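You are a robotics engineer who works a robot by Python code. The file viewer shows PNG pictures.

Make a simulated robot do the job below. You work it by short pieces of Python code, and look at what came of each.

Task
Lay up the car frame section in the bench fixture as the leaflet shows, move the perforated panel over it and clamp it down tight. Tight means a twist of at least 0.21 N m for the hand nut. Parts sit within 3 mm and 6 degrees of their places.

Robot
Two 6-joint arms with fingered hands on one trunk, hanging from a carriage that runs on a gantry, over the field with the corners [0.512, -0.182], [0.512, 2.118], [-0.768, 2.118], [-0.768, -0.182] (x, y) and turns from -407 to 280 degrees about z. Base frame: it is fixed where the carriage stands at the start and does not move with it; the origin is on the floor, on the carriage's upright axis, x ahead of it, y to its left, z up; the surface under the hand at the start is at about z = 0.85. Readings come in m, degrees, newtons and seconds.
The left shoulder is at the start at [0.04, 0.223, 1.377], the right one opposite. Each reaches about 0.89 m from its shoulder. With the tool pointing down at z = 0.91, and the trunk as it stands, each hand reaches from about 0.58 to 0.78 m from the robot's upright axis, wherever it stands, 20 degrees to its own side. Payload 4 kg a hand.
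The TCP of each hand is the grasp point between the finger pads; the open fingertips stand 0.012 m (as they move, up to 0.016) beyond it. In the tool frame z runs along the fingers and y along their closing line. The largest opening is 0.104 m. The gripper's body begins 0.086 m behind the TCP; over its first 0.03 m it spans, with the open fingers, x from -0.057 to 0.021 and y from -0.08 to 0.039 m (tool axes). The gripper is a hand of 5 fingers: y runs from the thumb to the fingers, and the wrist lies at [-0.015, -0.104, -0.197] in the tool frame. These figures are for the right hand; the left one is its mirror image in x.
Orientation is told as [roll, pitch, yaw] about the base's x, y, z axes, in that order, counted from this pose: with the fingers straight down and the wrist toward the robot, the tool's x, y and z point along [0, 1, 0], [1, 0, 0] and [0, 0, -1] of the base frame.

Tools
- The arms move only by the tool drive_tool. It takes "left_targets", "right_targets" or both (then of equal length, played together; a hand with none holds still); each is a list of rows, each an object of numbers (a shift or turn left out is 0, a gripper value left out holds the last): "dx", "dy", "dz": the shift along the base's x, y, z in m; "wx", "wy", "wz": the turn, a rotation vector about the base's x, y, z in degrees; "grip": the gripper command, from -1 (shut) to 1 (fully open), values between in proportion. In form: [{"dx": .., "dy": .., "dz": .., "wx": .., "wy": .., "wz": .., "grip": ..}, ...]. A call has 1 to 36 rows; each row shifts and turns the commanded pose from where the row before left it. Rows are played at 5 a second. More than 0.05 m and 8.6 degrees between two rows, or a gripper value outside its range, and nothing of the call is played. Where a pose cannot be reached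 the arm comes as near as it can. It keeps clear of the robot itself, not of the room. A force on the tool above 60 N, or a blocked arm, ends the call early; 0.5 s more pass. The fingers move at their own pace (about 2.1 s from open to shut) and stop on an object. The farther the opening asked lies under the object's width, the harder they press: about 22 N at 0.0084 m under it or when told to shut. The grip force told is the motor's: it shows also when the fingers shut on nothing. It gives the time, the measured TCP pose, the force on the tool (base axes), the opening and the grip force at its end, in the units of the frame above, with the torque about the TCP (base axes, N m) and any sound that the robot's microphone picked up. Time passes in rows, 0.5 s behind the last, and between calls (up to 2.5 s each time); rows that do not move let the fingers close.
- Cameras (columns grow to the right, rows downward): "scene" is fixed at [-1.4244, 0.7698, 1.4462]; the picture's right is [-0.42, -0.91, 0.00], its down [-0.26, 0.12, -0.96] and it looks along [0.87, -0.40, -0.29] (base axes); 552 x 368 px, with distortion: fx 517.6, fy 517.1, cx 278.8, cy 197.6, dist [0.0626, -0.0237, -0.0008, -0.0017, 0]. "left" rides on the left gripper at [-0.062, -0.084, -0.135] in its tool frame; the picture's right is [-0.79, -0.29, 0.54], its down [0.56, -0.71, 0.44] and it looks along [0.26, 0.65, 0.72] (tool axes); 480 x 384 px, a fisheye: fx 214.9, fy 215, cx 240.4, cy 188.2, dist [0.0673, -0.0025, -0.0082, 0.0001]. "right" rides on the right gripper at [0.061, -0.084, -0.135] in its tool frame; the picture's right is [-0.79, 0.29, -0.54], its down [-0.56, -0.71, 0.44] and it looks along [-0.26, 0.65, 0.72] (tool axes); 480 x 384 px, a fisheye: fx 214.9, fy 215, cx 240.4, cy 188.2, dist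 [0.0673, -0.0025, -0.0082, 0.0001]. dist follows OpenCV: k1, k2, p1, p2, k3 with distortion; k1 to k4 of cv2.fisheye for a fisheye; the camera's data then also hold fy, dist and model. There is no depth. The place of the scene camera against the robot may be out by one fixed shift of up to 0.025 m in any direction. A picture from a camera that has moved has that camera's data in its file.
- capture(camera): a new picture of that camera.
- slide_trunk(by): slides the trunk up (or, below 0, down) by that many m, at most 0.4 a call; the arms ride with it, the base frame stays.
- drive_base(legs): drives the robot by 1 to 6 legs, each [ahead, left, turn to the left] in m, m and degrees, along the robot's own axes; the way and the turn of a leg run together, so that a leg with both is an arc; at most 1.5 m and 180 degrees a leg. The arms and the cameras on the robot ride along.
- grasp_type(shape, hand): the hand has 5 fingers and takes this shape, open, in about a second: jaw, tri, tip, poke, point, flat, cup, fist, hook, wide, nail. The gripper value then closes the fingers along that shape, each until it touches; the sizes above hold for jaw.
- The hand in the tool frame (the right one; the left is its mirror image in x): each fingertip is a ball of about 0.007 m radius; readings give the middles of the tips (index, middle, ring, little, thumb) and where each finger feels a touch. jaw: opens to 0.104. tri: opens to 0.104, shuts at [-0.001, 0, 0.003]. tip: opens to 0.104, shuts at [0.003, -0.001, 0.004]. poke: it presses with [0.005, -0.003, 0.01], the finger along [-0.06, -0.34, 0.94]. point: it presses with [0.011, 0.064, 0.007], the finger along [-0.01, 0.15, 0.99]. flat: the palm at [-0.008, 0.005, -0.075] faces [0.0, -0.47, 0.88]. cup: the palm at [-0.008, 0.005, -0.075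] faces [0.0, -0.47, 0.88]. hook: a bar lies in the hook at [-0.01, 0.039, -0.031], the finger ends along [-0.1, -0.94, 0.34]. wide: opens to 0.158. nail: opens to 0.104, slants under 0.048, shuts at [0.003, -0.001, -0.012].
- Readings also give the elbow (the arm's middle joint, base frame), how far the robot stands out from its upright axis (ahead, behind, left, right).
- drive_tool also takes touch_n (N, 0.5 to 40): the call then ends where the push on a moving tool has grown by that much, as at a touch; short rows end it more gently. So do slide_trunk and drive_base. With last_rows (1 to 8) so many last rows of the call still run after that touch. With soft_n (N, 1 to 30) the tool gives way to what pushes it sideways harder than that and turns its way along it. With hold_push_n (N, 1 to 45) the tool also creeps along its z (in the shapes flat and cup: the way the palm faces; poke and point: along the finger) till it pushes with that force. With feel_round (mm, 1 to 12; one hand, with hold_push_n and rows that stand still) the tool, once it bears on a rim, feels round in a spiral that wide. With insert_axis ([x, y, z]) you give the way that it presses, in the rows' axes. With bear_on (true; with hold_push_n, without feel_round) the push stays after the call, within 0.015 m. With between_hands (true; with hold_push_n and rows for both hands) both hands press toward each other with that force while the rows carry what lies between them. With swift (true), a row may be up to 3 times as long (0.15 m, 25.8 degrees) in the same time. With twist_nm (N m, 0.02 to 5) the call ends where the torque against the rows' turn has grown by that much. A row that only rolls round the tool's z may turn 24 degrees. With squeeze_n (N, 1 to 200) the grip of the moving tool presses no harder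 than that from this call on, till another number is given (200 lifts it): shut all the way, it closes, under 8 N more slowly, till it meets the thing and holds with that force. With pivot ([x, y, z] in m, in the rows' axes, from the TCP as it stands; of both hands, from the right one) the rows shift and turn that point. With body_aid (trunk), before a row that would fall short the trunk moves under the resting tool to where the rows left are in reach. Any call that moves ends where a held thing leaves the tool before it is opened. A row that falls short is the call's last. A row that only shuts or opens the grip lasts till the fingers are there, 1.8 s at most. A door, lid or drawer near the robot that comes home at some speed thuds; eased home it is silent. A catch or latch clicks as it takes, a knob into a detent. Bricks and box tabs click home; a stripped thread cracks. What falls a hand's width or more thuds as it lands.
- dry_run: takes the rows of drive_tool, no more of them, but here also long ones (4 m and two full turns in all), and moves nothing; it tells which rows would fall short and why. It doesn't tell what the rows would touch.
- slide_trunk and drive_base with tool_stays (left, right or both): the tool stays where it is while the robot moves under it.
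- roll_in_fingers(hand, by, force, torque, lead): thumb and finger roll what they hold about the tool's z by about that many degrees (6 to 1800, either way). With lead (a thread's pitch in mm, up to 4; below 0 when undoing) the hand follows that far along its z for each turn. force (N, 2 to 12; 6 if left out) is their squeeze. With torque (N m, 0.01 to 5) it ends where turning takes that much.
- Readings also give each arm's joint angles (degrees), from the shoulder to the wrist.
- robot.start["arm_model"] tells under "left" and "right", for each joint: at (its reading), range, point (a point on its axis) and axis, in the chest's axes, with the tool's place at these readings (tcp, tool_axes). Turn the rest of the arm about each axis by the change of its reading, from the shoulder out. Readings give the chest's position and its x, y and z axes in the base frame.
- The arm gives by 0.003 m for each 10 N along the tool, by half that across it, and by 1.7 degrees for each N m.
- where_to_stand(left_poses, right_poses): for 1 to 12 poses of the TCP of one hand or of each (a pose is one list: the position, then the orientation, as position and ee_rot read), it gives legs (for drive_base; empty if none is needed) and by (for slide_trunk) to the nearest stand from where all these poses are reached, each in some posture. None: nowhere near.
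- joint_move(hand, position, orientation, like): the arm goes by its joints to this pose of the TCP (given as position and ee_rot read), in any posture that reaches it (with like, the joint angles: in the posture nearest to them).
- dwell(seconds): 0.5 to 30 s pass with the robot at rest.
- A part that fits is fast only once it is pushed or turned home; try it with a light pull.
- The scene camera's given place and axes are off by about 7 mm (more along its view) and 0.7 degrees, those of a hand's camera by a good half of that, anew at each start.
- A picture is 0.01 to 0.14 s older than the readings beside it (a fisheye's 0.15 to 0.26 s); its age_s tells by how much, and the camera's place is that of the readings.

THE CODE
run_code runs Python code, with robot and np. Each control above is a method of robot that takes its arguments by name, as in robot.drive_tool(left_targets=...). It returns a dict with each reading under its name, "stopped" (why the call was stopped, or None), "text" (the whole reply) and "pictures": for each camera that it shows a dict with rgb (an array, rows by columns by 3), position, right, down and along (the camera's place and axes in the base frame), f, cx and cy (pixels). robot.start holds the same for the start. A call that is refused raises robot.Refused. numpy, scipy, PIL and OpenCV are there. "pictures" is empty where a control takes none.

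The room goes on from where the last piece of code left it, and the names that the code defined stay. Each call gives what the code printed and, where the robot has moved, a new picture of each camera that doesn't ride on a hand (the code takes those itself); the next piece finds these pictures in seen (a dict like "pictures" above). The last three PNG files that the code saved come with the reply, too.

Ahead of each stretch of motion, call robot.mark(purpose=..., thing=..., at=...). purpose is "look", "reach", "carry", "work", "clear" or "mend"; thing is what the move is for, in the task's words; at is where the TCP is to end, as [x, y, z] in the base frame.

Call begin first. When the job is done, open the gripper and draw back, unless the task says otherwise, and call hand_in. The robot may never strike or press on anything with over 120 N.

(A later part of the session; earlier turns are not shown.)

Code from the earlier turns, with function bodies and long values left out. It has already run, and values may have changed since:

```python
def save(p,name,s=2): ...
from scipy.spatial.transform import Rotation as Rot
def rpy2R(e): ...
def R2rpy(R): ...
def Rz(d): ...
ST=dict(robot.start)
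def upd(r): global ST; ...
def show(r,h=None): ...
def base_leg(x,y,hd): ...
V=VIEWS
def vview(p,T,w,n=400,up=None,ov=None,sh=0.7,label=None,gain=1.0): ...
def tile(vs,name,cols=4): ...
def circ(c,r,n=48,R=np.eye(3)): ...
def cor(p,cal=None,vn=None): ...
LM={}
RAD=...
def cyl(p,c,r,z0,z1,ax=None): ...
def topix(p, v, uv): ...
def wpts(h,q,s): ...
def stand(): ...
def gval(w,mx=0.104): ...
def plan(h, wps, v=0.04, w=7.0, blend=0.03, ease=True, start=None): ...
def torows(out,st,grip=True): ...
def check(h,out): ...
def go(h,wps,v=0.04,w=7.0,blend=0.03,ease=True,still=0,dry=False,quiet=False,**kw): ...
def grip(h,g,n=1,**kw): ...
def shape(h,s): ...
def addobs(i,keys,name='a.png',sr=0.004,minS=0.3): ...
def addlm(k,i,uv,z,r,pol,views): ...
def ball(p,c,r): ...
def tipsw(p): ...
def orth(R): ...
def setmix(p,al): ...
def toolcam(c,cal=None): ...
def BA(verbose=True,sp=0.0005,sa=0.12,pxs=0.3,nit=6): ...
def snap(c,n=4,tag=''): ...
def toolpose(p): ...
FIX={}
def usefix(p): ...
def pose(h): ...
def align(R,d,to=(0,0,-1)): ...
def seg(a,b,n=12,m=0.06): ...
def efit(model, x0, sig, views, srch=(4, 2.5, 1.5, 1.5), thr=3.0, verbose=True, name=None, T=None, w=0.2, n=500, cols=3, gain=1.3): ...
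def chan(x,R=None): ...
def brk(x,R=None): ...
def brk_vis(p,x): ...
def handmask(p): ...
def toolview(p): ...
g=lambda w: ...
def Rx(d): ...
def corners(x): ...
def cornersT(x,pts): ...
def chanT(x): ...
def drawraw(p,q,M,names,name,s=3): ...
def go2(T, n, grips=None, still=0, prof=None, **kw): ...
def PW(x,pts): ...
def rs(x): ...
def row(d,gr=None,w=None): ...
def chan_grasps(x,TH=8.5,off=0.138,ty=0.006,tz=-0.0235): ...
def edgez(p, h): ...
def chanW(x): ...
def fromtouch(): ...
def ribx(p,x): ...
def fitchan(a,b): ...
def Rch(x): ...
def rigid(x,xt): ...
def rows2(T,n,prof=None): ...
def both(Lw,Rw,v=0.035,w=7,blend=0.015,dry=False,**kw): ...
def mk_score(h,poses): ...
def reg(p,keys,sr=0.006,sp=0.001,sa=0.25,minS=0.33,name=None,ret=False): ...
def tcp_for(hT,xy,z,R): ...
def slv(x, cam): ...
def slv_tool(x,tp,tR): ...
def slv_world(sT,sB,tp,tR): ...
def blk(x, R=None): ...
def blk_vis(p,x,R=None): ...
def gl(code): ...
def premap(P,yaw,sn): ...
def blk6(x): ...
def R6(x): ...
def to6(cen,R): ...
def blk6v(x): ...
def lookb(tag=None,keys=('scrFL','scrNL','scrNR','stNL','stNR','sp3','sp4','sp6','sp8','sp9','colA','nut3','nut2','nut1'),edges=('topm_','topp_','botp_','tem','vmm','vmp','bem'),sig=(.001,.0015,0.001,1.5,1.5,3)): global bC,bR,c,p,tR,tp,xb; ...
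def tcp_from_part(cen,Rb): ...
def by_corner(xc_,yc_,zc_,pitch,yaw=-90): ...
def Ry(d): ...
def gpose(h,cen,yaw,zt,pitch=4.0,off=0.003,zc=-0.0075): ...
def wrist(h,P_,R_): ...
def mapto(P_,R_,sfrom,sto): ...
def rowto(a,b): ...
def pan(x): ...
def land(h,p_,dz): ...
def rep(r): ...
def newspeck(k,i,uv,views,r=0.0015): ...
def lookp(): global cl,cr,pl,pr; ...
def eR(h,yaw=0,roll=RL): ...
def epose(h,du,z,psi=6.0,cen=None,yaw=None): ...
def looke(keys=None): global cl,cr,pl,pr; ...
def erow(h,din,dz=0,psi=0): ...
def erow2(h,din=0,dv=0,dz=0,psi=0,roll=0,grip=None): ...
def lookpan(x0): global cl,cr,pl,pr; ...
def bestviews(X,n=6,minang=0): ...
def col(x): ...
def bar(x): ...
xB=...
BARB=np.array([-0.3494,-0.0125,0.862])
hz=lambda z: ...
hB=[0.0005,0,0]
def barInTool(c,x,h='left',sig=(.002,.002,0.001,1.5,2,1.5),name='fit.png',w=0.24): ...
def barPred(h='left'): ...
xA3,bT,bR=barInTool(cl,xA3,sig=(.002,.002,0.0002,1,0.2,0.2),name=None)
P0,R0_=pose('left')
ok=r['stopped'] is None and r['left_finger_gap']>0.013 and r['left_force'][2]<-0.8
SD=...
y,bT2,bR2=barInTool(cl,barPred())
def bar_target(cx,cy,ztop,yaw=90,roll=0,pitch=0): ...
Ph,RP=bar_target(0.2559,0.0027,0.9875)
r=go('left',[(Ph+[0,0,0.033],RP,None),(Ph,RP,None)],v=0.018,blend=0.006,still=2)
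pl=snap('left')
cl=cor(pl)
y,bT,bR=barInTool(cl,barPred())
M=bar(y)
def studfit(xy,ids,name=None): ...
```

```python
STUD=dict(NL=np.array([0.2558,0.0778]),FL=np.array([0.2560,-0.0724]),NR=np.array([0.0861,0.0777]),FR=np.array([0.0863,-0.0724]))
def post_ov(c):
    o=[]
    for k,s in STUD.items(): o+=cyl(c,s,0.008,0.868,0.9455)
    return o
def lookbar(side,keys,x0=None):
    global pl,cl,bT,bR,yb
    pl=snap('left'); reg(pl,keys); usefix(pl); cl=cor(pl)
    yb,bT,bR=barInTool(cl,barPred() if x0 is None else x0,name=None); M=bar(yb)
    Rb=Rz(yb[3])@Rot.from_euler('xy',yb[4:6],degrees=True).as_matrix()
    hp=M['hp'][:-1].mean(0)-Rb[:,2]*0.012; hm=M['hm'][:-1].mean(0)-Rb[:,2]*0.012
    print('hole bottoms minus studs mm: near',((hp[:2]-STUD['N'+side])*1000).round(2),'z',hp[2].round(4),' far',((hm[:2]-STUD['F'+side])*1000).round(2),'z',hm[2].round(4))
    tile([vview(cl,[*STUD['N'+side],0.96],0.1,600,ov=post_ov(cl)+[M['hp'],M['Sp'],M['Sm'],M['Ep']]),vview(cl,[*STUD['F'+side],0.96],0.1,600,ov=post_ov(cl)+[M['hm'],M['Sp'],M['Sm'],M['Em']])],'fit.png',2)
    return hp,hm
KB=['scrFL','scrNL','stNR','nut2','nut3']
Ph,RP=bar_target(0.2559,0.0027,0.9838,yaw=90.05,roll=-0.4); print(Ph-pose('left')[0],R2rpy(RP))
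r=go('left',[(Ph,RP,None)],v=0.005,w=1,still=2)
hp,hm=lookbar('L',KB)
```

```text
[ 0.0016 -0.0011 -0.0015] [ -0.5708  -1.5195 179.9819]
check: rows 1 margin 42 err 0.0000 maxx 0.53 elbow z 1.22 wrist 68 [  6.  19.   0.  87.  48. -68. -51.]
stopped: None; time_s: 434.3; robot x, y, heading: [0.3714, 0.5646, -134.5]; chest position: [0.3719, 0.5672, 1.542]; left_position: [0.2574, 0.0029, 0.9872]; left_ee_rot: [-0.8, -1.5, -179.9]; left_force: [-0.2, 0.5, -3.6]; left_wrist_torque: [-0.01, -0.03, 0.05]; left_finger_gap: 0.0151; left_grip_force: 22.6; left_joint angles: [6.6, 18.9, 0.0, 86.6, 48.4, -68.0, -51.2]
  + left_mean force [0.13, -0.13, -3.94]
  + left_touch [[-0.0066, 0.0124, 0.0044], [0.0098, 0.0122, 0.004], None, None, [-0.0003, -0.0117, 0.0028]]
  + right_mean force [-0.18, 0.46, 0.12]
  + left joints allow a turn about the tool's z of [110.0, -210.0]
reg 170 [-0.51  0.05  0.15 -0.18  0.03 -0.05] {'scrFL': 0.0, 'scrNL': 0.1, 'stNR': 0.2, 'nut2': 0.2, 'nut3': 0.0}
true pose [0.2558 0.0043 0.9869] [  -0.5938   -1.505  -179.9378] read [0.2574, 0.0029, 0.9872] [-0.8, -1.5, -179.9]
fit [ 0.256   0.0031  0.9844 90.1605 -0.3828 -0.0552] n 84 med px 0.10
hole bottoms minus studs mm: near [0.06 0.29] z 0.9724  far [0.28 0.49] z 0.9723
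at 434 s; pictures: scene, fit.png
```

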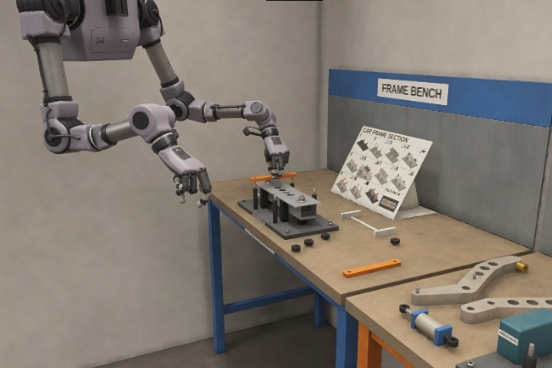

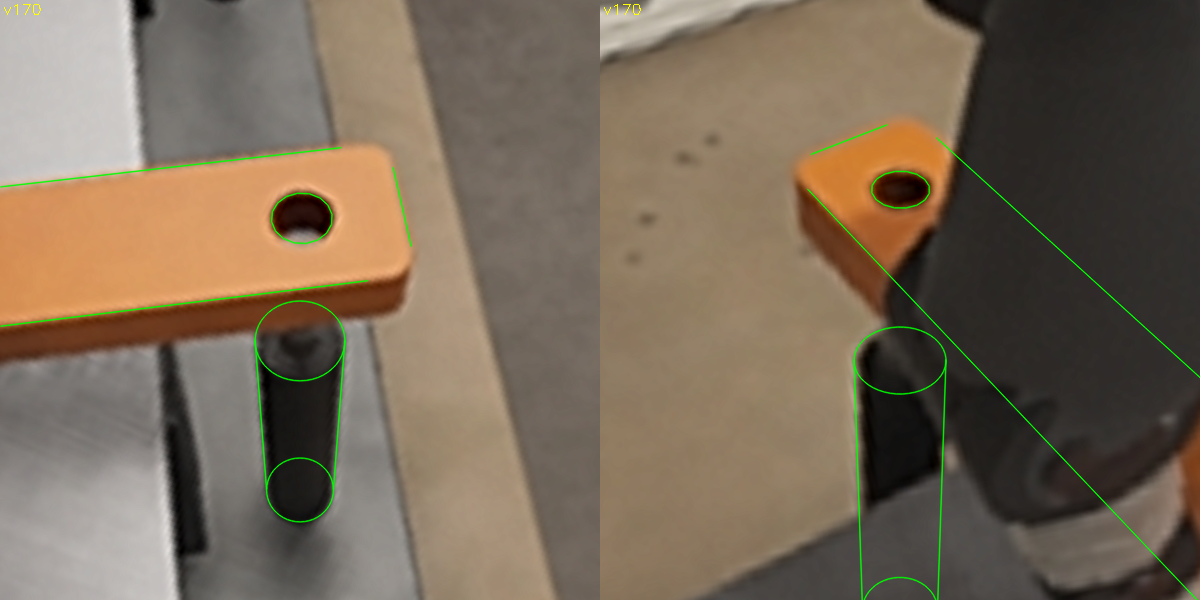

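```python
rows=[dict(dx=-0.00015,dy=-0.0003,dz=-0.001)]+[dict(dz=-0.0015)]*5+[dict(dx=0)]*2
r=upd(robot.drive_tool(left_targets=rows,touch_n=3)); show(r,'left'); FIX.pop('left',None)
hp,hm=lookbar('L',KB)
```

```text
stopped: None; time_s: 436.1; robot x, y, heading: [0.3714, 0.5646, -134.5]; chest position: [0.3719, 0.5672, 1.542]; left_position: [0.2559, 0.0028, 0.9802]; left_ee_rot: [-0.8, -1.5, -179.9]; left_force: [0.0, -0.5, -3.9]; left_wrist_torque: [0.04, -0.01, 0.0]; left_finger_gap: 0.0151; left_grip_force: 22.4; left_joint angles: [6.9, 18.5, 0.0, 85.0, 48.4, -67.1, -52.3]
  + left_mean force [0.24, 0.14, -3.89]
  + left_touch [[-0.0075, 0.012, 0.0041], [0.0095, 0.012, 0.0045], None, None, [-0.0001, -0.0121, 0.0035]]
  + right_mean force [0.33, -0.56, -0.13]
  + left joints allow a turn about the tool's z of [90.0, -210.0]
reg 171 [-0.03  0.06 -0.9  -0.23 -0.02 -0.05] {'scrFL': 0.1, 'scrNL': 0.2, 'stNR': 0.2, 'nut2': 0.5, 'nut3': 0.2}
true pose [0.2556 0.0038 0.979 ] [  -0.5269   -1.4524 -179.9703] read [0.2559, 0.0028, 0.9802] [-0.8, -1.5, -179.9]
fit [ 0.2558  0.0025  0.9765 90.1214 -0.4568  0.1589] n 84 med px 0.09
hole bottoms minus studs mm: near [-0.06 -0.29] z 0.9643  far [ 0.06 -0.09] z 0.9647
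at 436 s; pictures: scene, fit.png
```

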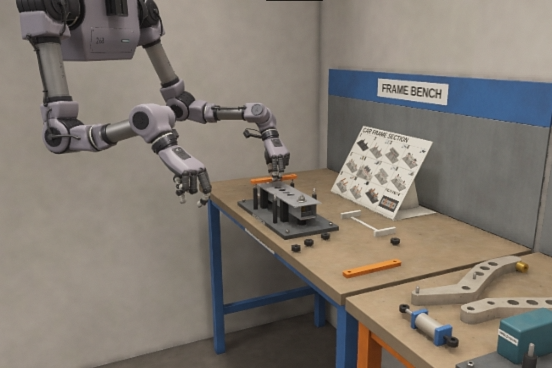

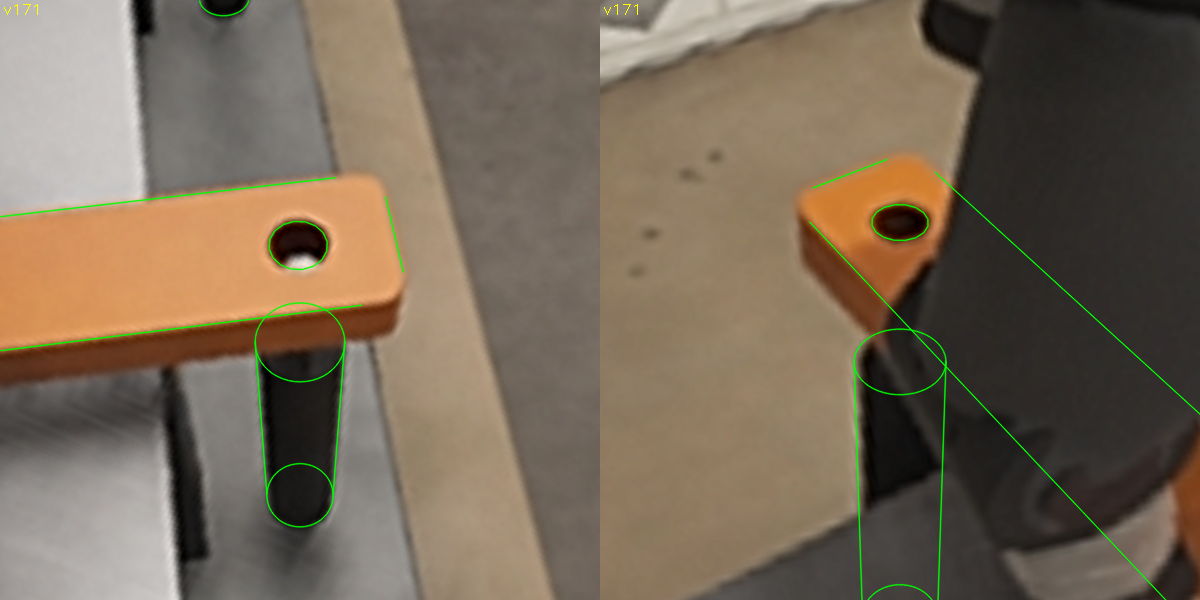

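```python
rows=[dict(dz=-0.003)]*5+[dict(dz=-0.002)]*2+[dict(dz=-0.001)]
r=upd(robot.drive_tool(left_targets=rows,touch_n=5)); show(r,'left'); FIX.pop('left',None); rep(r)
hp,hm=lookbar('L',KB)
```

```text
stopped: stopped in row 8 (left hand): the force on the tool changed by as much as was asked; the commanded pose now lies on the row's line, as far along as the tool got; time_s: 438.6; robot x, y, heading: [0.3714, 0.5646, -134.5]; chest position: [0.3719, 0.5671, 1.5419]; left_position: [0.2562, 0.0031, 0.9607]; left_ee_rot: [-0.6, -1.5, -179.9]; left_force: [-0.4, -0.3, -2.3]; left_wrist_torque: [0.02, 0.04, 0.05]; left_finger_gap: 0.0149; left_grip_force: 22.2; left_joint angles: [7.7, 17.5, 0.0, 80.9, 48.6, -65.1, -55.1]
  + left_touch [[-0.0071, 0.0117, 0.004], [0.0107, 0.0118, 0.0048], None, None, [0.0004, -0.0124, 0.0041]]
  + left joints allow a turn about the tool's z of [70.0, -200.0]
  + stopped in row 8 (left hand) the force on the tool changed by as much as was asked; the commanded pose now lies on the row's line, as far along as the tool got
left F [-0.4, -0.3, -2.3] tips [[-7, 16, 4], [9, 16, 4], [27, -5, -65], [43, -6, -70], [0, -18, 3]] touch [[-7.1, 11.7, 4.0], [10.7, 11.8, 4.8], None, None, [0.4, -12.4, 4.1]]
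    touch z world [0.9571, 0.9561, None, None, 0.9563] tip z [0.9577, 0.9566, 1.0256, 1.0296, 0.9571]
right F [-0.1, 0.5, 1.0] tips [[8, 28, 4], [-10, 27, 3], [-26, -7, -56], [-42, -10, -62], [0, -29, 3]] touch []
    touch z world [] tip z [1.0648, 1.0654, 1.1249, 1.131, 1.0663]
reg 172 [-0.56 -0.99 -0.09 -0.09 -0.02 -0.07] {'scrFL': 0.0, 'scrNL': 0.1, 'nut2': 0.1, 'nut3': 0.1}
true pose [0.2551 0.0032 0.9605] [  -0.5805   -1.4504 -179.9253] read [0.2562, 0.0031, 0.9607] [-0.6, -1.5, -179.9]
fit [ 0.2554  0.0019  0.9581 89.9801 -0.8363 -0.1863] n 82 med px 0.10
hole bottoms minus studs mm: near [-0.21 -0.88] z 0.9463  far [-0.46 -0.68] z 0.9459
at 439 s; pictures: scene, fit.png
```

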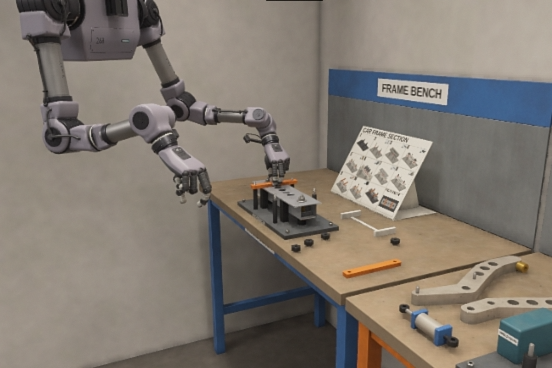

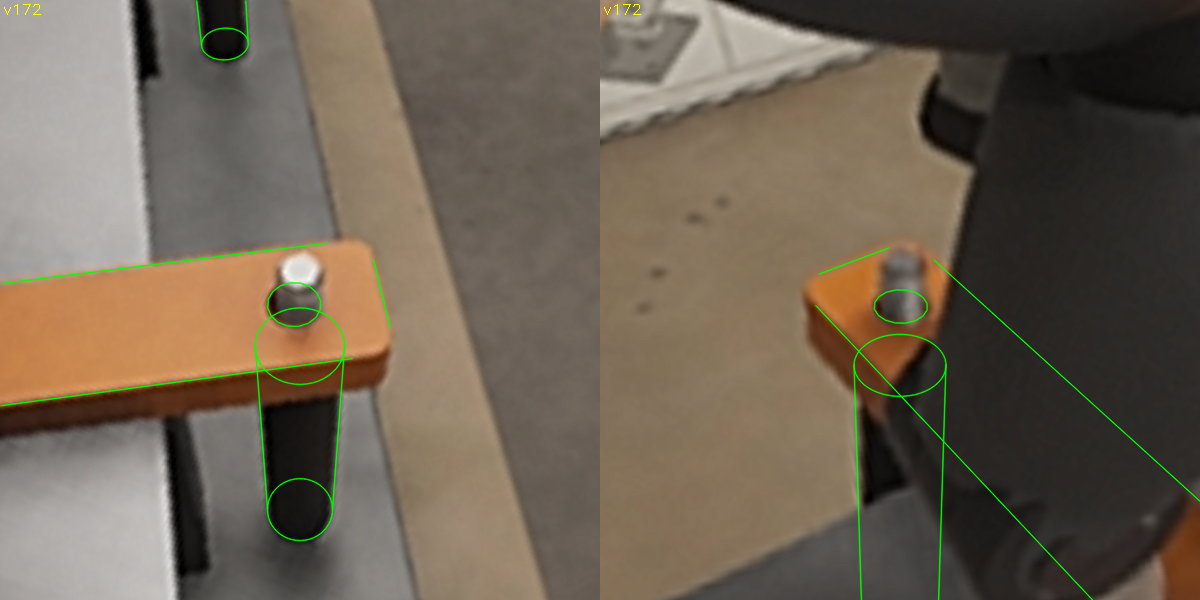

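```python
robot.mark(purpose='clear',thing='clamp bar',at=[0.256,0.003,1.03])
grip('left',gval(0.031),n=1); FIX.pop('left',None); P0,R0_=pose('left')
r=go('left',[(P0+[0,0,0.03],None,None),(P0+[0,0,0.07],-179,gval(0.042))],v=0.03,blend=0.01)
robot.mark(purpose='reach',thing='clamp bar',at=[-0.3494,-0.0125,0.863])
s=stand(); P1=pose('left')[0]; SE=[BARB[0]+s[0]-P1[0],BARB[1]+s[1]-P1[1]-0.015,s[2]]; print(SE)
r=upd(robot.drive_base(legs=[base_leg(*SE)])); show(r,'left')
RB=rpy2R([0,0,xB[3]-270]); Pg=tcp_for(hB,BARB[:2],0.863,RB)
r=go('left',[(Pg+[0,0,0.11],RB,None),(Pg+[0,0,0.028],RB,gval(0.042))],v=0.04,blend=0.02,still=3)
pl=snap('left'); save(pl,'l.png'); reg(pl,['barB2','nut1','nut2','nut3'],name='reg.png'); usefix(pl); cl=cor(pl)
xB2=efit(bar,xB[:6],[.002,.002,0,1,0,0],[(cl,['Sp','Sm','hp','Ep'])],srch=(2,1.5,1),name='fit.png',w=0.22,n=800)
```

```text
stopped: None; time_s: 440.1; robot x, y, heading: [0.3714, 0.5646, -134.5]; chest position: [0.3719, 0.567, 1.542]; left_position: [0.2562, 0.0032, 0.9606]; left_ee_rot: [-0.7, -1.5, -179.9]; left_force: [0.5, -0.3, 0.2]; left_wrist_torque: [-0.05, -0.04, -0.02]; left_finger_gap: 0.0323; left_grip_force: 0.1; left_joint angles: [7.7, 17.5, 0.0, 80.9, 48.6, -65.0, -55.1]
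  + left_mean force [0.03, 0.27, -0.02]
  + right_mean force [0.18, -0.32, 0.12]
  + left joints allow a turn about the tool's z of [70.0, -200.0]
tips [[-0.008, 0.0236, 0.0039], [0.0101, 0.0233, 0.004], [0.0268, -0.0065, -0.0558], [0.0431, -0.0096, -0.0628], [-0.0008, -0.0238, 0.0021]]
check: rows 4 margin 41 err 0.0000 maxx 0.54 elbow z 1.22 wrist 66 [  6.  20.   0.  95.  45. -73. -44.]
stopped: None; time_s: 441.3; robot x, y, heading: [0.3714, 0.5646, -134.5]; chest position: [0.3719, 0.567, 1.542]; left_position: [0.2553, 0.0026, 1.0316]; left_ee_rot: [0.3, -0.3, -178.9]; left_force: [1.5, 0.2, 0.6]; left_wrist_torque: [0.06, -0.02, 0.02]; left_finger_gap: 0.0414; left_grip_force: 0.1; left_joint angles: [5.8, 20.1, 0.0, 95.2, 45.7, -73.0, -44.0]
  + left joints allow a turn about the tool's z of [80.0, -190.0]
[np.float64(-0.2328), np.float64(0.5368999999999999), np.float64(-134.6272707285788)]
stopped: None; time_s: 444.9; robot x, y, heading: [-0.2251, 0.5346, -133.7]; chest position: [-0.2278, 0.5369, 1.5432]; left_position: [-0.3386, -0.0313, 1.0304]; left_ee_rot: [0.1, -0.3, -178.3]; left_force: [-0.1, -0.5, 0.4]; left_wrist_torque: [0.03, 0.01, 0.03]; left_finger_gap: 0.0419; left_grip_force: 0.0; left_joint angles: [5.9, 20.0, 0.0, 95.2, 45.7, -73.1, -44.1]
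check: rows 5 margin 35 err 0.0000 maxx -0.06 elbow z 1.22 wrist 56 [ 11.  12.   0.  66.  45. -56. -63.]
stopped: None; time_s: 446.6; robot x, y, heading: [-0.2255, 0.5346, -133.7]; chest position: [-0.2281, 0.5368, 1.5432]; left_position: [-0.3484, -0.0104, 0.8928]; left_ee_rot: [0.0, 0.1, -178.4]; left_force: [-0.1, 0.1, 0.8]; left_wrist_torque: [0.01, 0.02, -0.02]; left_finger_gap: 0.0419; left_grip_force: 0.1; left_joint angles: [10.2, 11.8, 0.0, 67.3, 44.8, -56.6, -62.4]
  + left_mean force [-0.12, -0.33, -0.28]
  + right_mean force [-0.11, -0.45, 0.13]
  + left joints allow a turn about the tool's z of [40.0, -160.0]
reg 173 [-0.53 -0.09  0.24  0.02  0.02  0.04] {'barB2': 0.0}
true pose [-0.3503 -0.0098  0.8925] [   0.0286    0.1353 -178.3276] read [-0.3484, -0.0104, 0.8928] [0.0, 0.1, -178.4]
fit [-0.3493 -0.0124  0.8618 91.2605  0.      0.    ] n 67 med px 0.09
at 447 s; pictures: scene, l.png, reg.png, fit.png
```

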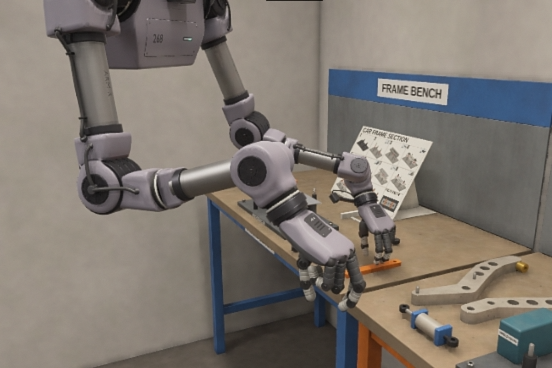

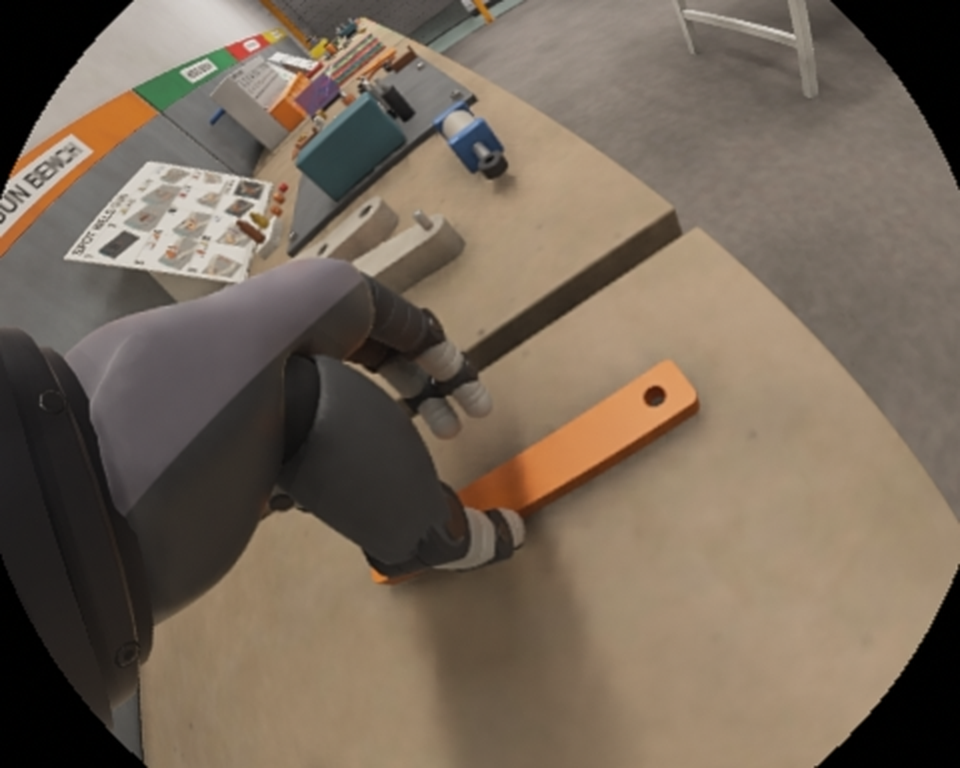

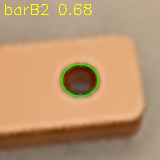

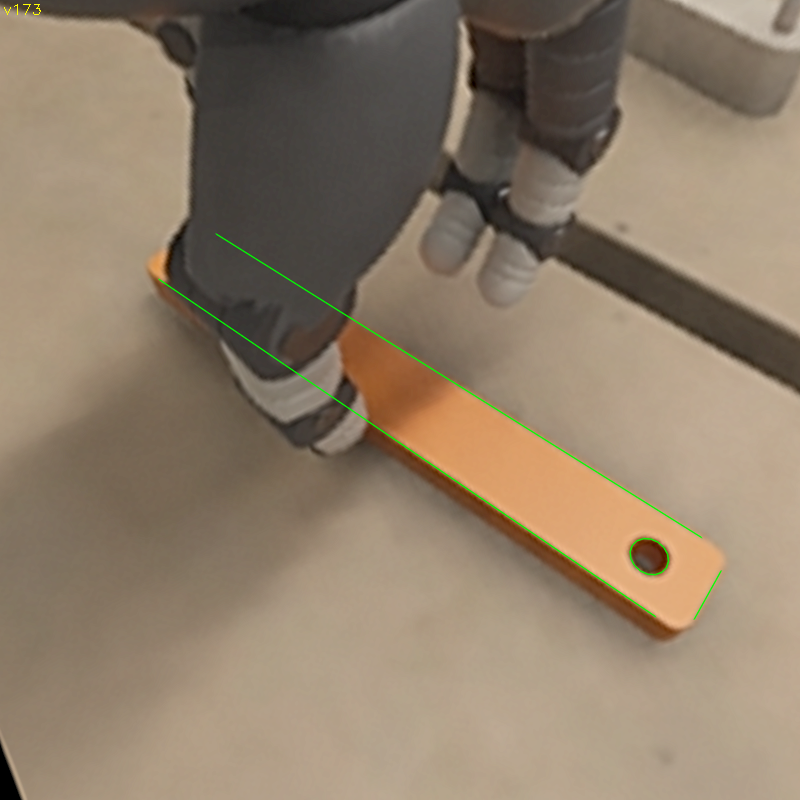

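```python
hB=[0.001,-0.0003,0]
RB=rpy2R([0,0,xB2[3]-270]); Pg=tcp_for(hB,xB2[:2],0.8630,RB)
r=go('left',[(Pg+[0,0,0.016],RB,None),(Pg,RB,None)],v=0.007,blend=0.004,still=1,touch_n=4)
r=grip('left',-1,n=4,squeeze_n=200); rep(r)
tz=[t for t in r['left_touch'] if t is not None]
FIX.pop('left',None); P0,R0_=pose('left')
if len(tz)==3 and r['left_finger_gap']>0.013:
    robot.mark(purpose='carry',thing='clamp bar',at=[0.0862,0.0027,0.959])
    r=go('left',[(P0+[0,0,0.015],None,None)],v=0.007); rep(r)
    if r['stopped'] is None and r['left_finger_gap']>0.013 and r['left_force'][2]<-1.5:
        r=go('left',[(P0+[0,0,0.17],-180,None)],v=0.03,w=5,still=2); rep(r)
pl=snap('left'); cl=cor(pl); usefix(pl)
y,bT,bR=barInTool(cl,barPred()); print(bT)
```

```text
check: rows 6 margin 34 err 0.0000 maxx -0.10 elbow z 1.22 wrist 52 [ 15.  11.   0.  56.  48. -52. -70.]
stopped: None; time_s: 448.5; robot x, y, heading: [-0.2255, 0.5346, -133.7]; chest position: [-0.2281, 0.5368, 1.5432]; left_position: [-0.3501, -0.013, 0.8624]; left_ee_rot: [0.0, 0.1, -178.9]; left_force: [-1.0, -0.4, -0.1]; left_wrist_torque: [-0.01, -0.07, 0.0]; left_finger_gap: 0.0418; left_grip_force: 0.0; left_joint angles: [14.5, 11.3, 0.0, 55.8, 48.1, -52.2, -69.7]
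  + left joints allow a turn about the tool's z of [20.0, -140.0]
stopped: None; time_s: 449.8; robot x, y, heading: [-0.2255, 0.5346, -133.7]; chest position: [-0.2281, 0.5367, 1.5432]; left_position: [-0.3497, -0.0123, 0.8621]; left_ee_rot: [-0.2, -0.3, -178.9]; left_force: [-0.7, 0.4, 1.8]; left_wrist_torque: [0.01, 0.01, -0.03]; left_finger_gap: 0.0183; left_grip_force: 11.3; left_joint angles: [14.5, 11.5, 0.0, 56.0, 48.7, -52.4, -69.9]
  + left_mean force [0.46, 0.08, 1.15]
  + left_touch [[-0.0071, 0.0097, 0.0048], [0.0096, 0.0106, 0.004], None, None, [-0.0011, -0.0154, 0.0057]]
  + right_mean force [0.04, 0.28, 0.07]
  + left joints allow a turn about the tool's z of [20.0, -140.0]
tips [[-0.0065, 0.0163, 0.0038], [0.01, 0.0167, 0.0042], [0.0268, -0.0065, -0.0558], [0.0425, -0.0093, -0.0623], [-0.0003, -0.021, 0.0042]]
left F [0.46, 0.08, 1.15] tips [[-6, 16, 4], [10, 17, 4], [27, -6, -56], [42, -9, -62], [0, -21, 4]] touch [[-7.1, 9.7, 4.8], [9.6, 10.6, 4.0], None, None, [-1.1, -15.4, 5.7]]
    touch z world [0.8574, 0.8581, None, None, 0.8563] tip z [0.8584, 0.858, 0.9178, 0.9242, 0.8578]
right F [0.04, 0.28, 0.07] tips [[8, 28, 4], [-10, 27, 3], [-26, -7, -56], [-42, -10, -62], [0, -29, 3]] touch []
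    touch z world [] tip z [1.0671, 1.0677, 1.1271, 1.1332, 1.0684]
check: rows 4 margin 34 err 0.0000 maxx -0.10 elbow z 1.22 wrist 52 [ 13.  12.   0.  61.  47. -54. -67.]
stopped: None; time_s: 451.1; robot x, y, heading: [-0.2255, 0.5346, -133.7]; chest position: [-0.2281, 0.537, 1.5432]; left_position: [-0.3489, -0.0115, 0.8766]; left_ee_rot: [-0.2, -0.3, -178.8]; left_force: [0.2, 0.7, -3.8]; left_wrist_torque: [-0.02, 0.0, 0.02]; left_finger_gap: 0.0165; left_grip_force: 22.2; left_joint angles: [12.4, 11.9, 0.0, 61.6, 47.2, -54.7, -66.5]
  + left_touch [[-0.0066, 0.0112, 0.0039], [0.0104, 0.0119, 0.0038], None, None, [0.001, -0.0126, 0.0027]]
  + left joints allow a turn about the tool's z of [30.0, -150.0]
left F [0.2, 0.7, -3.8] tips [[-6, 16, 4], [10, 17, 4], [27, -6, -65], [44, -8, -69], [1, -17, 3]] touch [[-6.6, 11.2, 3.9], [10.4, 11.9, 3.8], None, None, [1.0, -12.6, 2.7]]
    touch z world [0.8728, 0.8728, None, None, 0.8738] tip z [0.8729, 0.8725, 0.9411, 0.9458, 0.8735]
right F [-0.2, -0.2, -0.8] tips [[8, 28, 4], [-10, 27, 3], [-26, -7, -56], [-42, -10, -62], [0, -29, 3]] touch []
    touch z world [] tip z [1.0672, 1.0679, 1.1273, 1.1334, 1.0686]
check: rows 7 margin 35 err 0.0000 maxx -0.07 elbow z 1.22 wrist 56 [  6.  17.   0.  97.  43. -75. -45.]
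stopped: None; time_s: 453.4; robot x, y, heading: [-0.2255, 0.5346, -133.7]; chest position: [-0.2281, 0.537, 1.5432]; left_position: [-0.3508, -0.0122, 1.0332]; left_ee_rot: [0.2, 0.2, 179.7]; left_force: [-0.2, 0.3, -3.8]; left_wrist_torque: [0.02, -0.04, 0.02]; left_finger_gap: 0.0165; left_grip_force: 21.6; left_joint angles: [5.6, 17.3, 0.0, 97.4, 42.9, -75.8, -44.6]
  + left_mean force [-0.22, 0.04, -3.84]
  + left_touch [[-0.0067, 0.0104, 0.004], [0.0099, 0.0106, 0.0044], None, None, [0.0012, -0.0137, 0.0029]]
  + right_mean force [-0.21, 0.07, -0.13]
  + left joints allow a turn about the tool's z of [70.0, -180.0]
left F [-0.22, 0.04, -3.84] tips [[-6, 16, 4], [10, 17, 4], [27, -6, -65], [43, -8, -70], [1, -17, 3]] touch [[-6.7, 10.4, 4.0], [9.9, 10.6, 4.4], None, None, [1.2, -13.7, 2.9]]
    touch z world [1.0291, 1.0288, None, None, 1.0304] tip z [1.0293, 1.029, 1.0979, 1.1037, 1.0303]
right F [-0.21, 0.07, -0.13] tips [[8, 28, 4], [-10, 27, 3], [-26, -7, -56], [-42, -10, -62], [0, -29, 3]] touch []
    touch z world [] tip z [1.067, 1.0677, 1.1271, 1.1332, 1.0684]
true pose [-0.3507 -0.012   1.0333] [  0.2672   0.2548 179.725 ] read [-0.3508, -0.0122, 1.0332] [0.2, 0.2, 179.7]
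fit [-0.3505 -0.0118  1.0325 89.519  -1.2146  1.169 ] n 86 med px 0.08
[-0.0002 -0.0002  0.0008]
at 453 s; pictures: scene, fit.png
```

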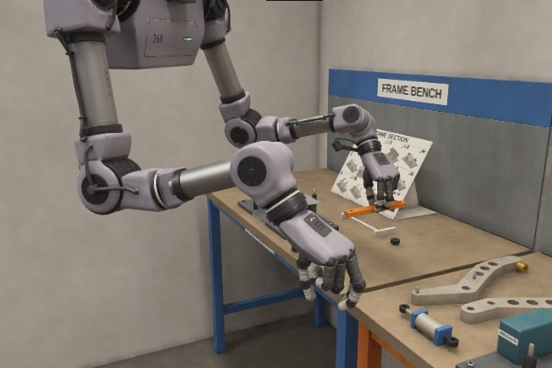

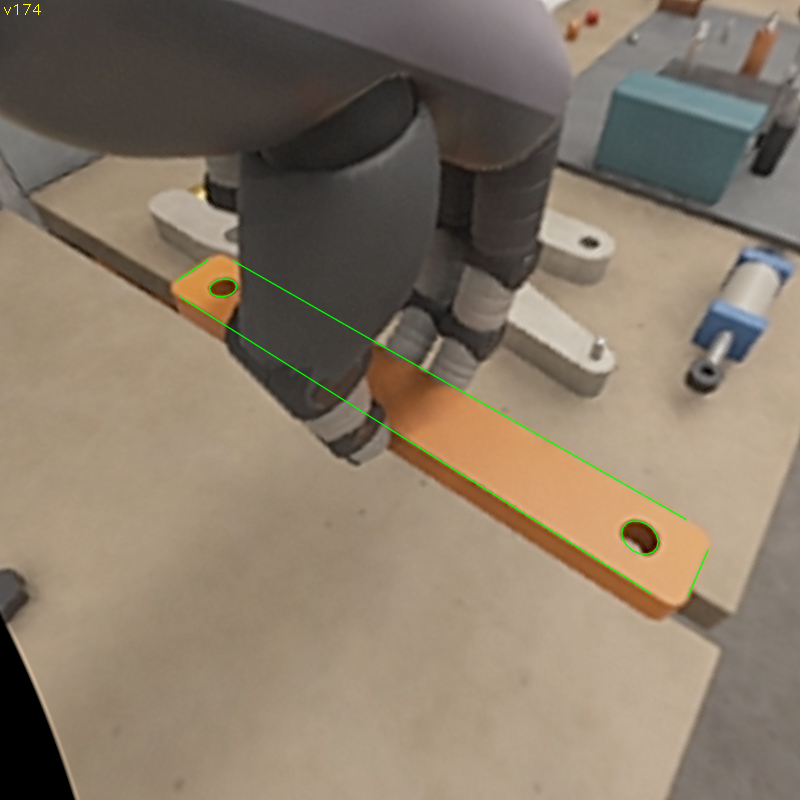

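```python
s=stand(); P1=pose('left')[0]; SF=[0.0862+s[0]-P1[0]+0.005,0.0027+s[1]-P1[1],ST['robot x, y, heading'][2]]
r=upd(robot.drive_base(legs=[base_leg(*SF)])); show(r,'left'); FIX.pop('left',None)
Ph,RP=bar_target(0.0862,0.0027,0.9875,yaw=90.05,roll=-0.5); print(Ph,R2rpy(RP))
r=go('left',[(Ph+[0,0,0.033],RP,None),(Ph,RP,None)],v=0.018,blend=0.006,still=2)
KB2=['scrNR','stNL','nut1','nut2','nut3','scrNL']
hp,hm=lookbar('R',KB2); save(pl,'l.png'); reg(pl,KB2,name='reg.png')
```

```text
stopped: None; time_s: 456.3; robot x, y, heading: [0.206, 0.5548, -133.8]; chest position: [0.207, 0.5554, 1.5415]; left_position: [0.085, 0.0061, 1.0339]; left_ee_rot: [0.3, 0.2, 179.6]; left_force: [0.4, 0.1, -4.3]; left_wrist_torque: [0.0, -0.01, -0.01]; left_finger_gap: 0.0173; left_grip_force: 21.8; left_joint angles: [5.5, 17.2, 0.0, 97.4, 42.9, -75.7, -44.6]
  + left_touch [[-0.0071, 0.0112, 0.0039], [0.0101, 0.0114, 0.003], None, None, [0.0005, -0.0136, 0.0034]]
[0.086  0.0025 0.9883] [  -0.9042   -0.4557 -179.7493]
check: rows 4 margin 39 err 0.0000 maxx 0.37 elbow z 1.22 wrist 70 [  7.  16.   0.  88.  45. -70. -50.]
stopped: None; time_s: 457.5; robot x, y, heading: [0.2064, 0.5549, -133.8]; chest position: [0.2073, 0.5554, 1.5415]; left_position: [0.0871, 0.0024, 0.9861]; left_ee_rot: [-0.8, -0.4, -180.0]; left_force: [0.4, -0.3, -3.5]; left_wrist_torque: [0.01, -0.02, 0.0]; left_finger_gap: 0.016; left_grip_force: 22.0; left_joint angles: [6.5, 16.2, 0.0, 88.0, 44.7, -69.8, -50.3]
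  + left_mean force [-0.61, -0.05, -3.82]
  + left_touch [[-0.0074, 0.011, 0.0041], [0.0101, 0.0107, 0.0039], None, None, [0.0007, -0.0132, 0.0025]]
  + right_mean force [0.18, -0.5, 0.09]
  + left joints allow a turn about the tool's z of [120.0, -210.0]
reg 175 [-0.12  0.33  0.21  0.04  0.05  0.14] {'scrNR': 0.2, 'nut2': 0.2, 'nut3': 0.1}
true pose [0.0871 0.0031 0.9868] [  -0.8252   -0.413  -179.8035] read [0.0871, 0.0024, 0.9861] [-0.8, -0.4, -180.0]
fit [ 0.0877  0.0034  0.9862 90.6483  0.0738  0.5693] n 87 med px 0.08
hole bottoms minus studs mm: near [0.73 0.53] z 0.9734  far [2.23 0.65] z 0.9749
reg 175 [-0.12  0.33  0.21  0.04  0.05  0.14] {'scrNR': 0.2, 'nut2': 0.2, 'nut3': 0.1}
at 458 s; pictures: scene, fit.png, l.png, reg.png
```

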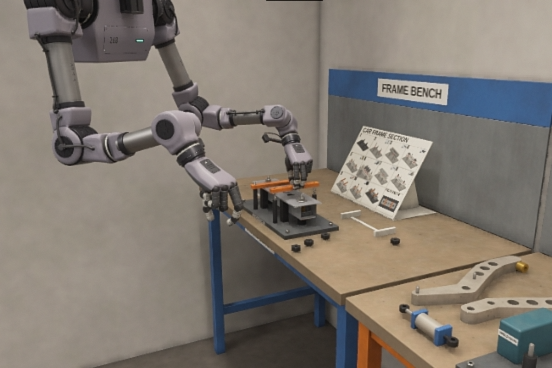

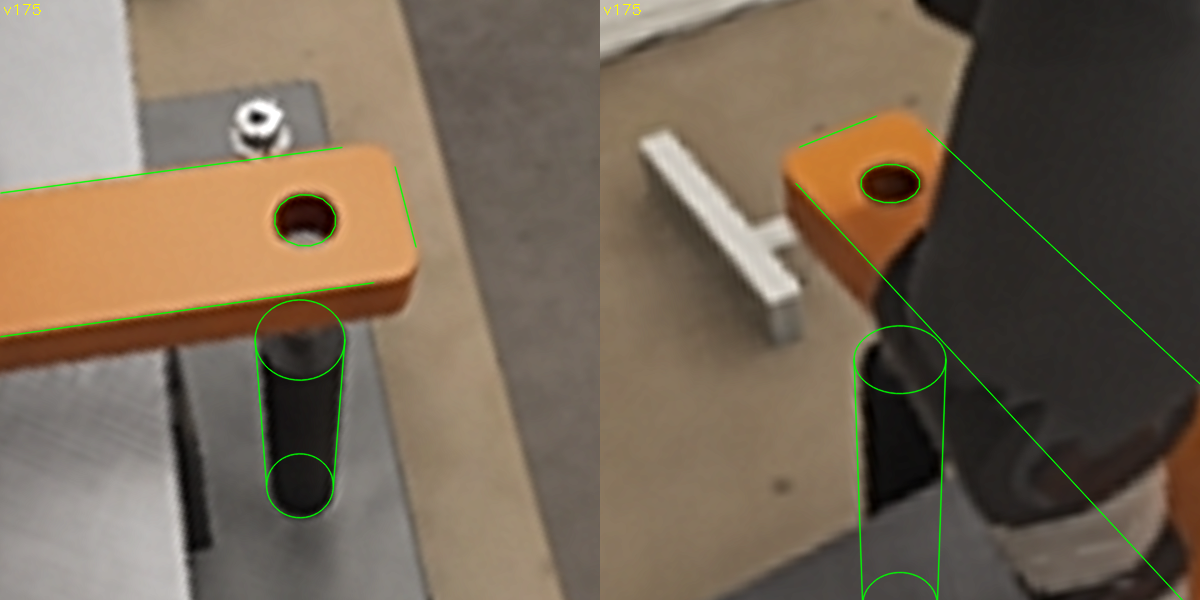

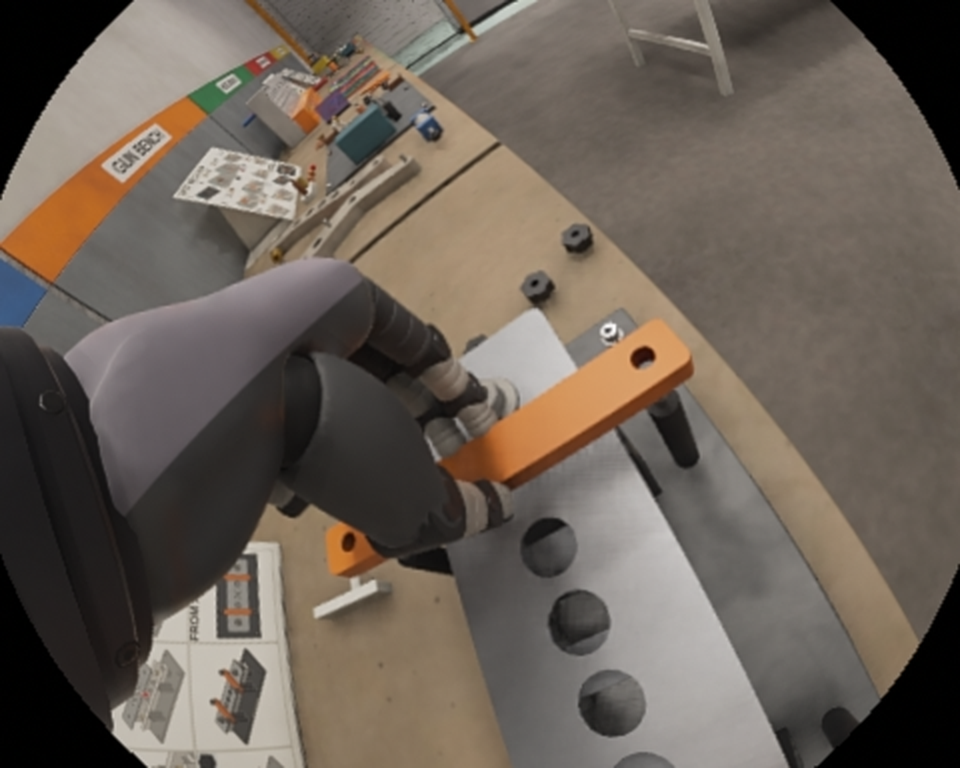

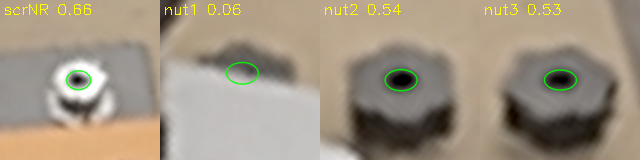

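```python
PANX=[0.1706,0.0029,0.9464,-0.1,0,0]
def fixfit(c,side,name=None,extra=()):
    O=np.array([*(STUD['N'+side]+STUD['F'+side])/2,0.96])
    def Tf(x): 
        R=Rot.from_rotvec(np.radians(x[3:6])).as_matrix(); return lambda P:(np.array(P)-O)@R.T+O+x[:3]
    B={}
    for k in('N'+side,'F'+side):
        c0=np.array([*STUD[k],0.]); d=c0-c['position']; d[2]=0; d/=np.linalg.norm(d); n=np.array([-d[1],d[0],0])
        for s in(1,-1): B[k+str(s)]=seg(c0+s*0.0078*n+[0,0,0.872 if k[0]=='N' else 0.905],c0+s*0.0078*n+[0,0,0.94 if k[0]=='N' else 0.93],14,0.0)
    M=pan(PANX)
    for j in range(4): B['b%d'%j]=M['b%d'%j]
    for k in extra: B[k]=circ(LM[k],RAD[k][0],12)
    model=lambda x:{k:Tf(x)(v) for k,v in B.items()}
    x=efit(model,np.zeros(6),[.001,.001,.001,.15,.15,.15],[(c,list(B))],srch=(1.5,1,1),name=name,w=0.3,n=900)
    return Tf(x),x
T_,x_=fixfit(cl,'R','fit.png',extra=['scrNR','nut2','nut3'])
for k,h_ in(('NR',hp),('FR',hm)): print(k,((h_-T_([*STUD[k],0.9695]))*1000).round(2))
# check on the first bar's picture
T2,x2=fixfit(cor(V[170]),'L',None,extra=['scrNL','scrFL'])
```

```text
fit [-0.0001  0.001   0.0009 -0.3901 -0.0659  0.0184] n 145 med px 0.23
NR [ 0.85 -0.48  3.48]
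FR [ 2.3  -0.37  3.95]
fit [-0.0003  0.0003 -0.0001 -0.1468 -0.0784 -0.0806] n 145 med px 0.15
at 458 s; pictures: fit.png
```

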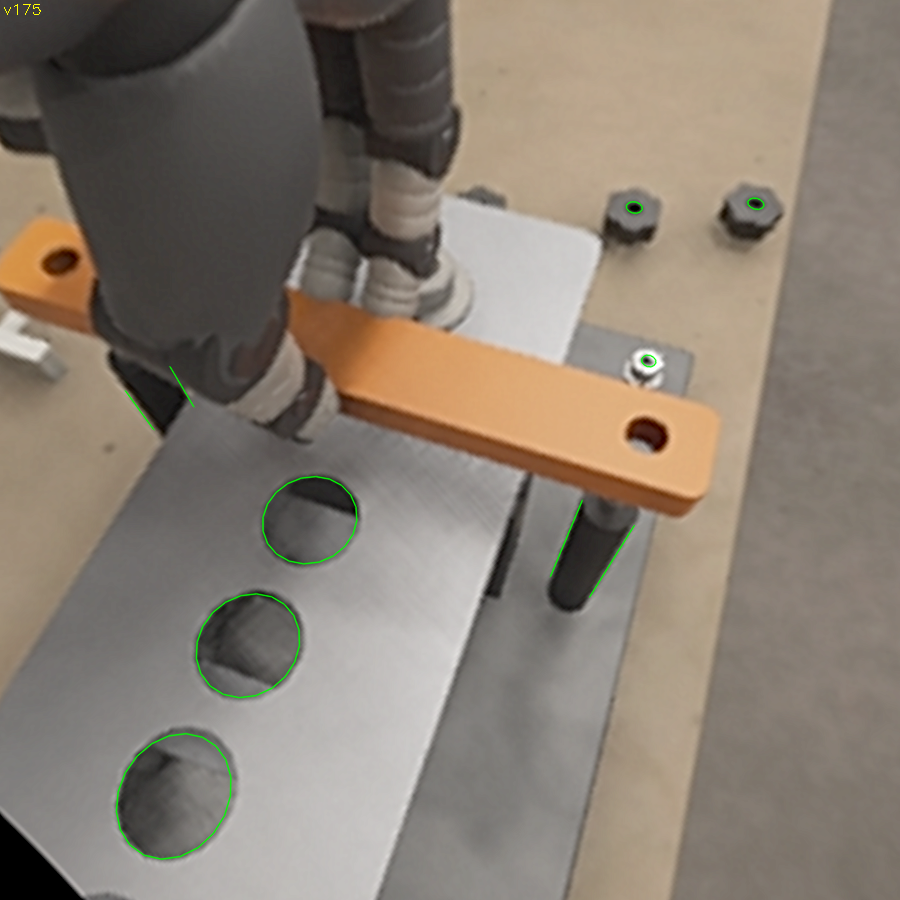

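```python
r=upd(robot.drive_tool(left_targets=[dict(dx=-0.0015,dy=-0.0001,dz=-0.0014,wz=-0.56,wx=0.3),dict(dx=0),dict(dx=0)])); show(r,'left'); FIX.pop('left',None)
hp,hm=lookbar('R',KB2)
T_,x_=fixfit(cl,'R',None,extra=['scrNR','nut2','nut3'])
for k,h_ in(('NR',hp),('FR',hm)): print(k,((h_-T_([*STUD[k],0.9695]))*1000).round(2))
```

```text
stopped: None; time_s: 458.4; robot x, y, heading: [0.2064, 0.5549, -133.8]; chest position: [0.2073, 0.5554, 1.5415]; left_position: [0.0861, 0.003, 0.9863]; left_ee_rot: [-1.2, -0.2, 179.5]; left_force: [-1.2, 0.1, -3.7]; left_wrist_torque: [0.01, 0.01, 0.0]; left_finger_gap: 0.016; left_grip_force: 22.1; left_joint angles: [7.2, 16.1, 0.0, 87.1, 44.9, -70.4, -50.8]
  + left_mean force [0.28, -0.21, -4.15]
  + left_touch [[-0.0073, 0.011, 0.0037], [0.0095, 0.011, 0.0038], None, None, [0.0004, -0.0134, 0.0034]]
  + right_mean force [0.09, 0.31, 0.05]
  + left joints allow a turn about the tool's z of [100.0, -210.0]
reg 176 [-0.03 -0.24  0.03 -0.02 -0.02  0.09] {'scrNR': 0.1, 'nut2': 0.2, 'nut3': 0.1}
true pose [0.086  0.0031 0.9857] [ -1.1294  -0.1258 179.5908] read [0.0861, 0.003, 0.9863] [-1.2, -0.2, 179.5]
fit [ 0.0866  0.0035  0.9849 89.9583  0.4763  0.3837] n 85 med px 0.08
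hole bottoms minus studs mm: near [0.48 0.69] z 0.9724  far [0.17 0.79] z 0.9734
fit [ 0.0001  0.0011  0.0018 -0.662  -0.0884 -0.0318] n 149 med px 0.24
NR [ 0.31 -0.47  1.93]
FR [ 0.09 -0.38  1.2 ]
at 458 s; pictures: scene, fit.png
```

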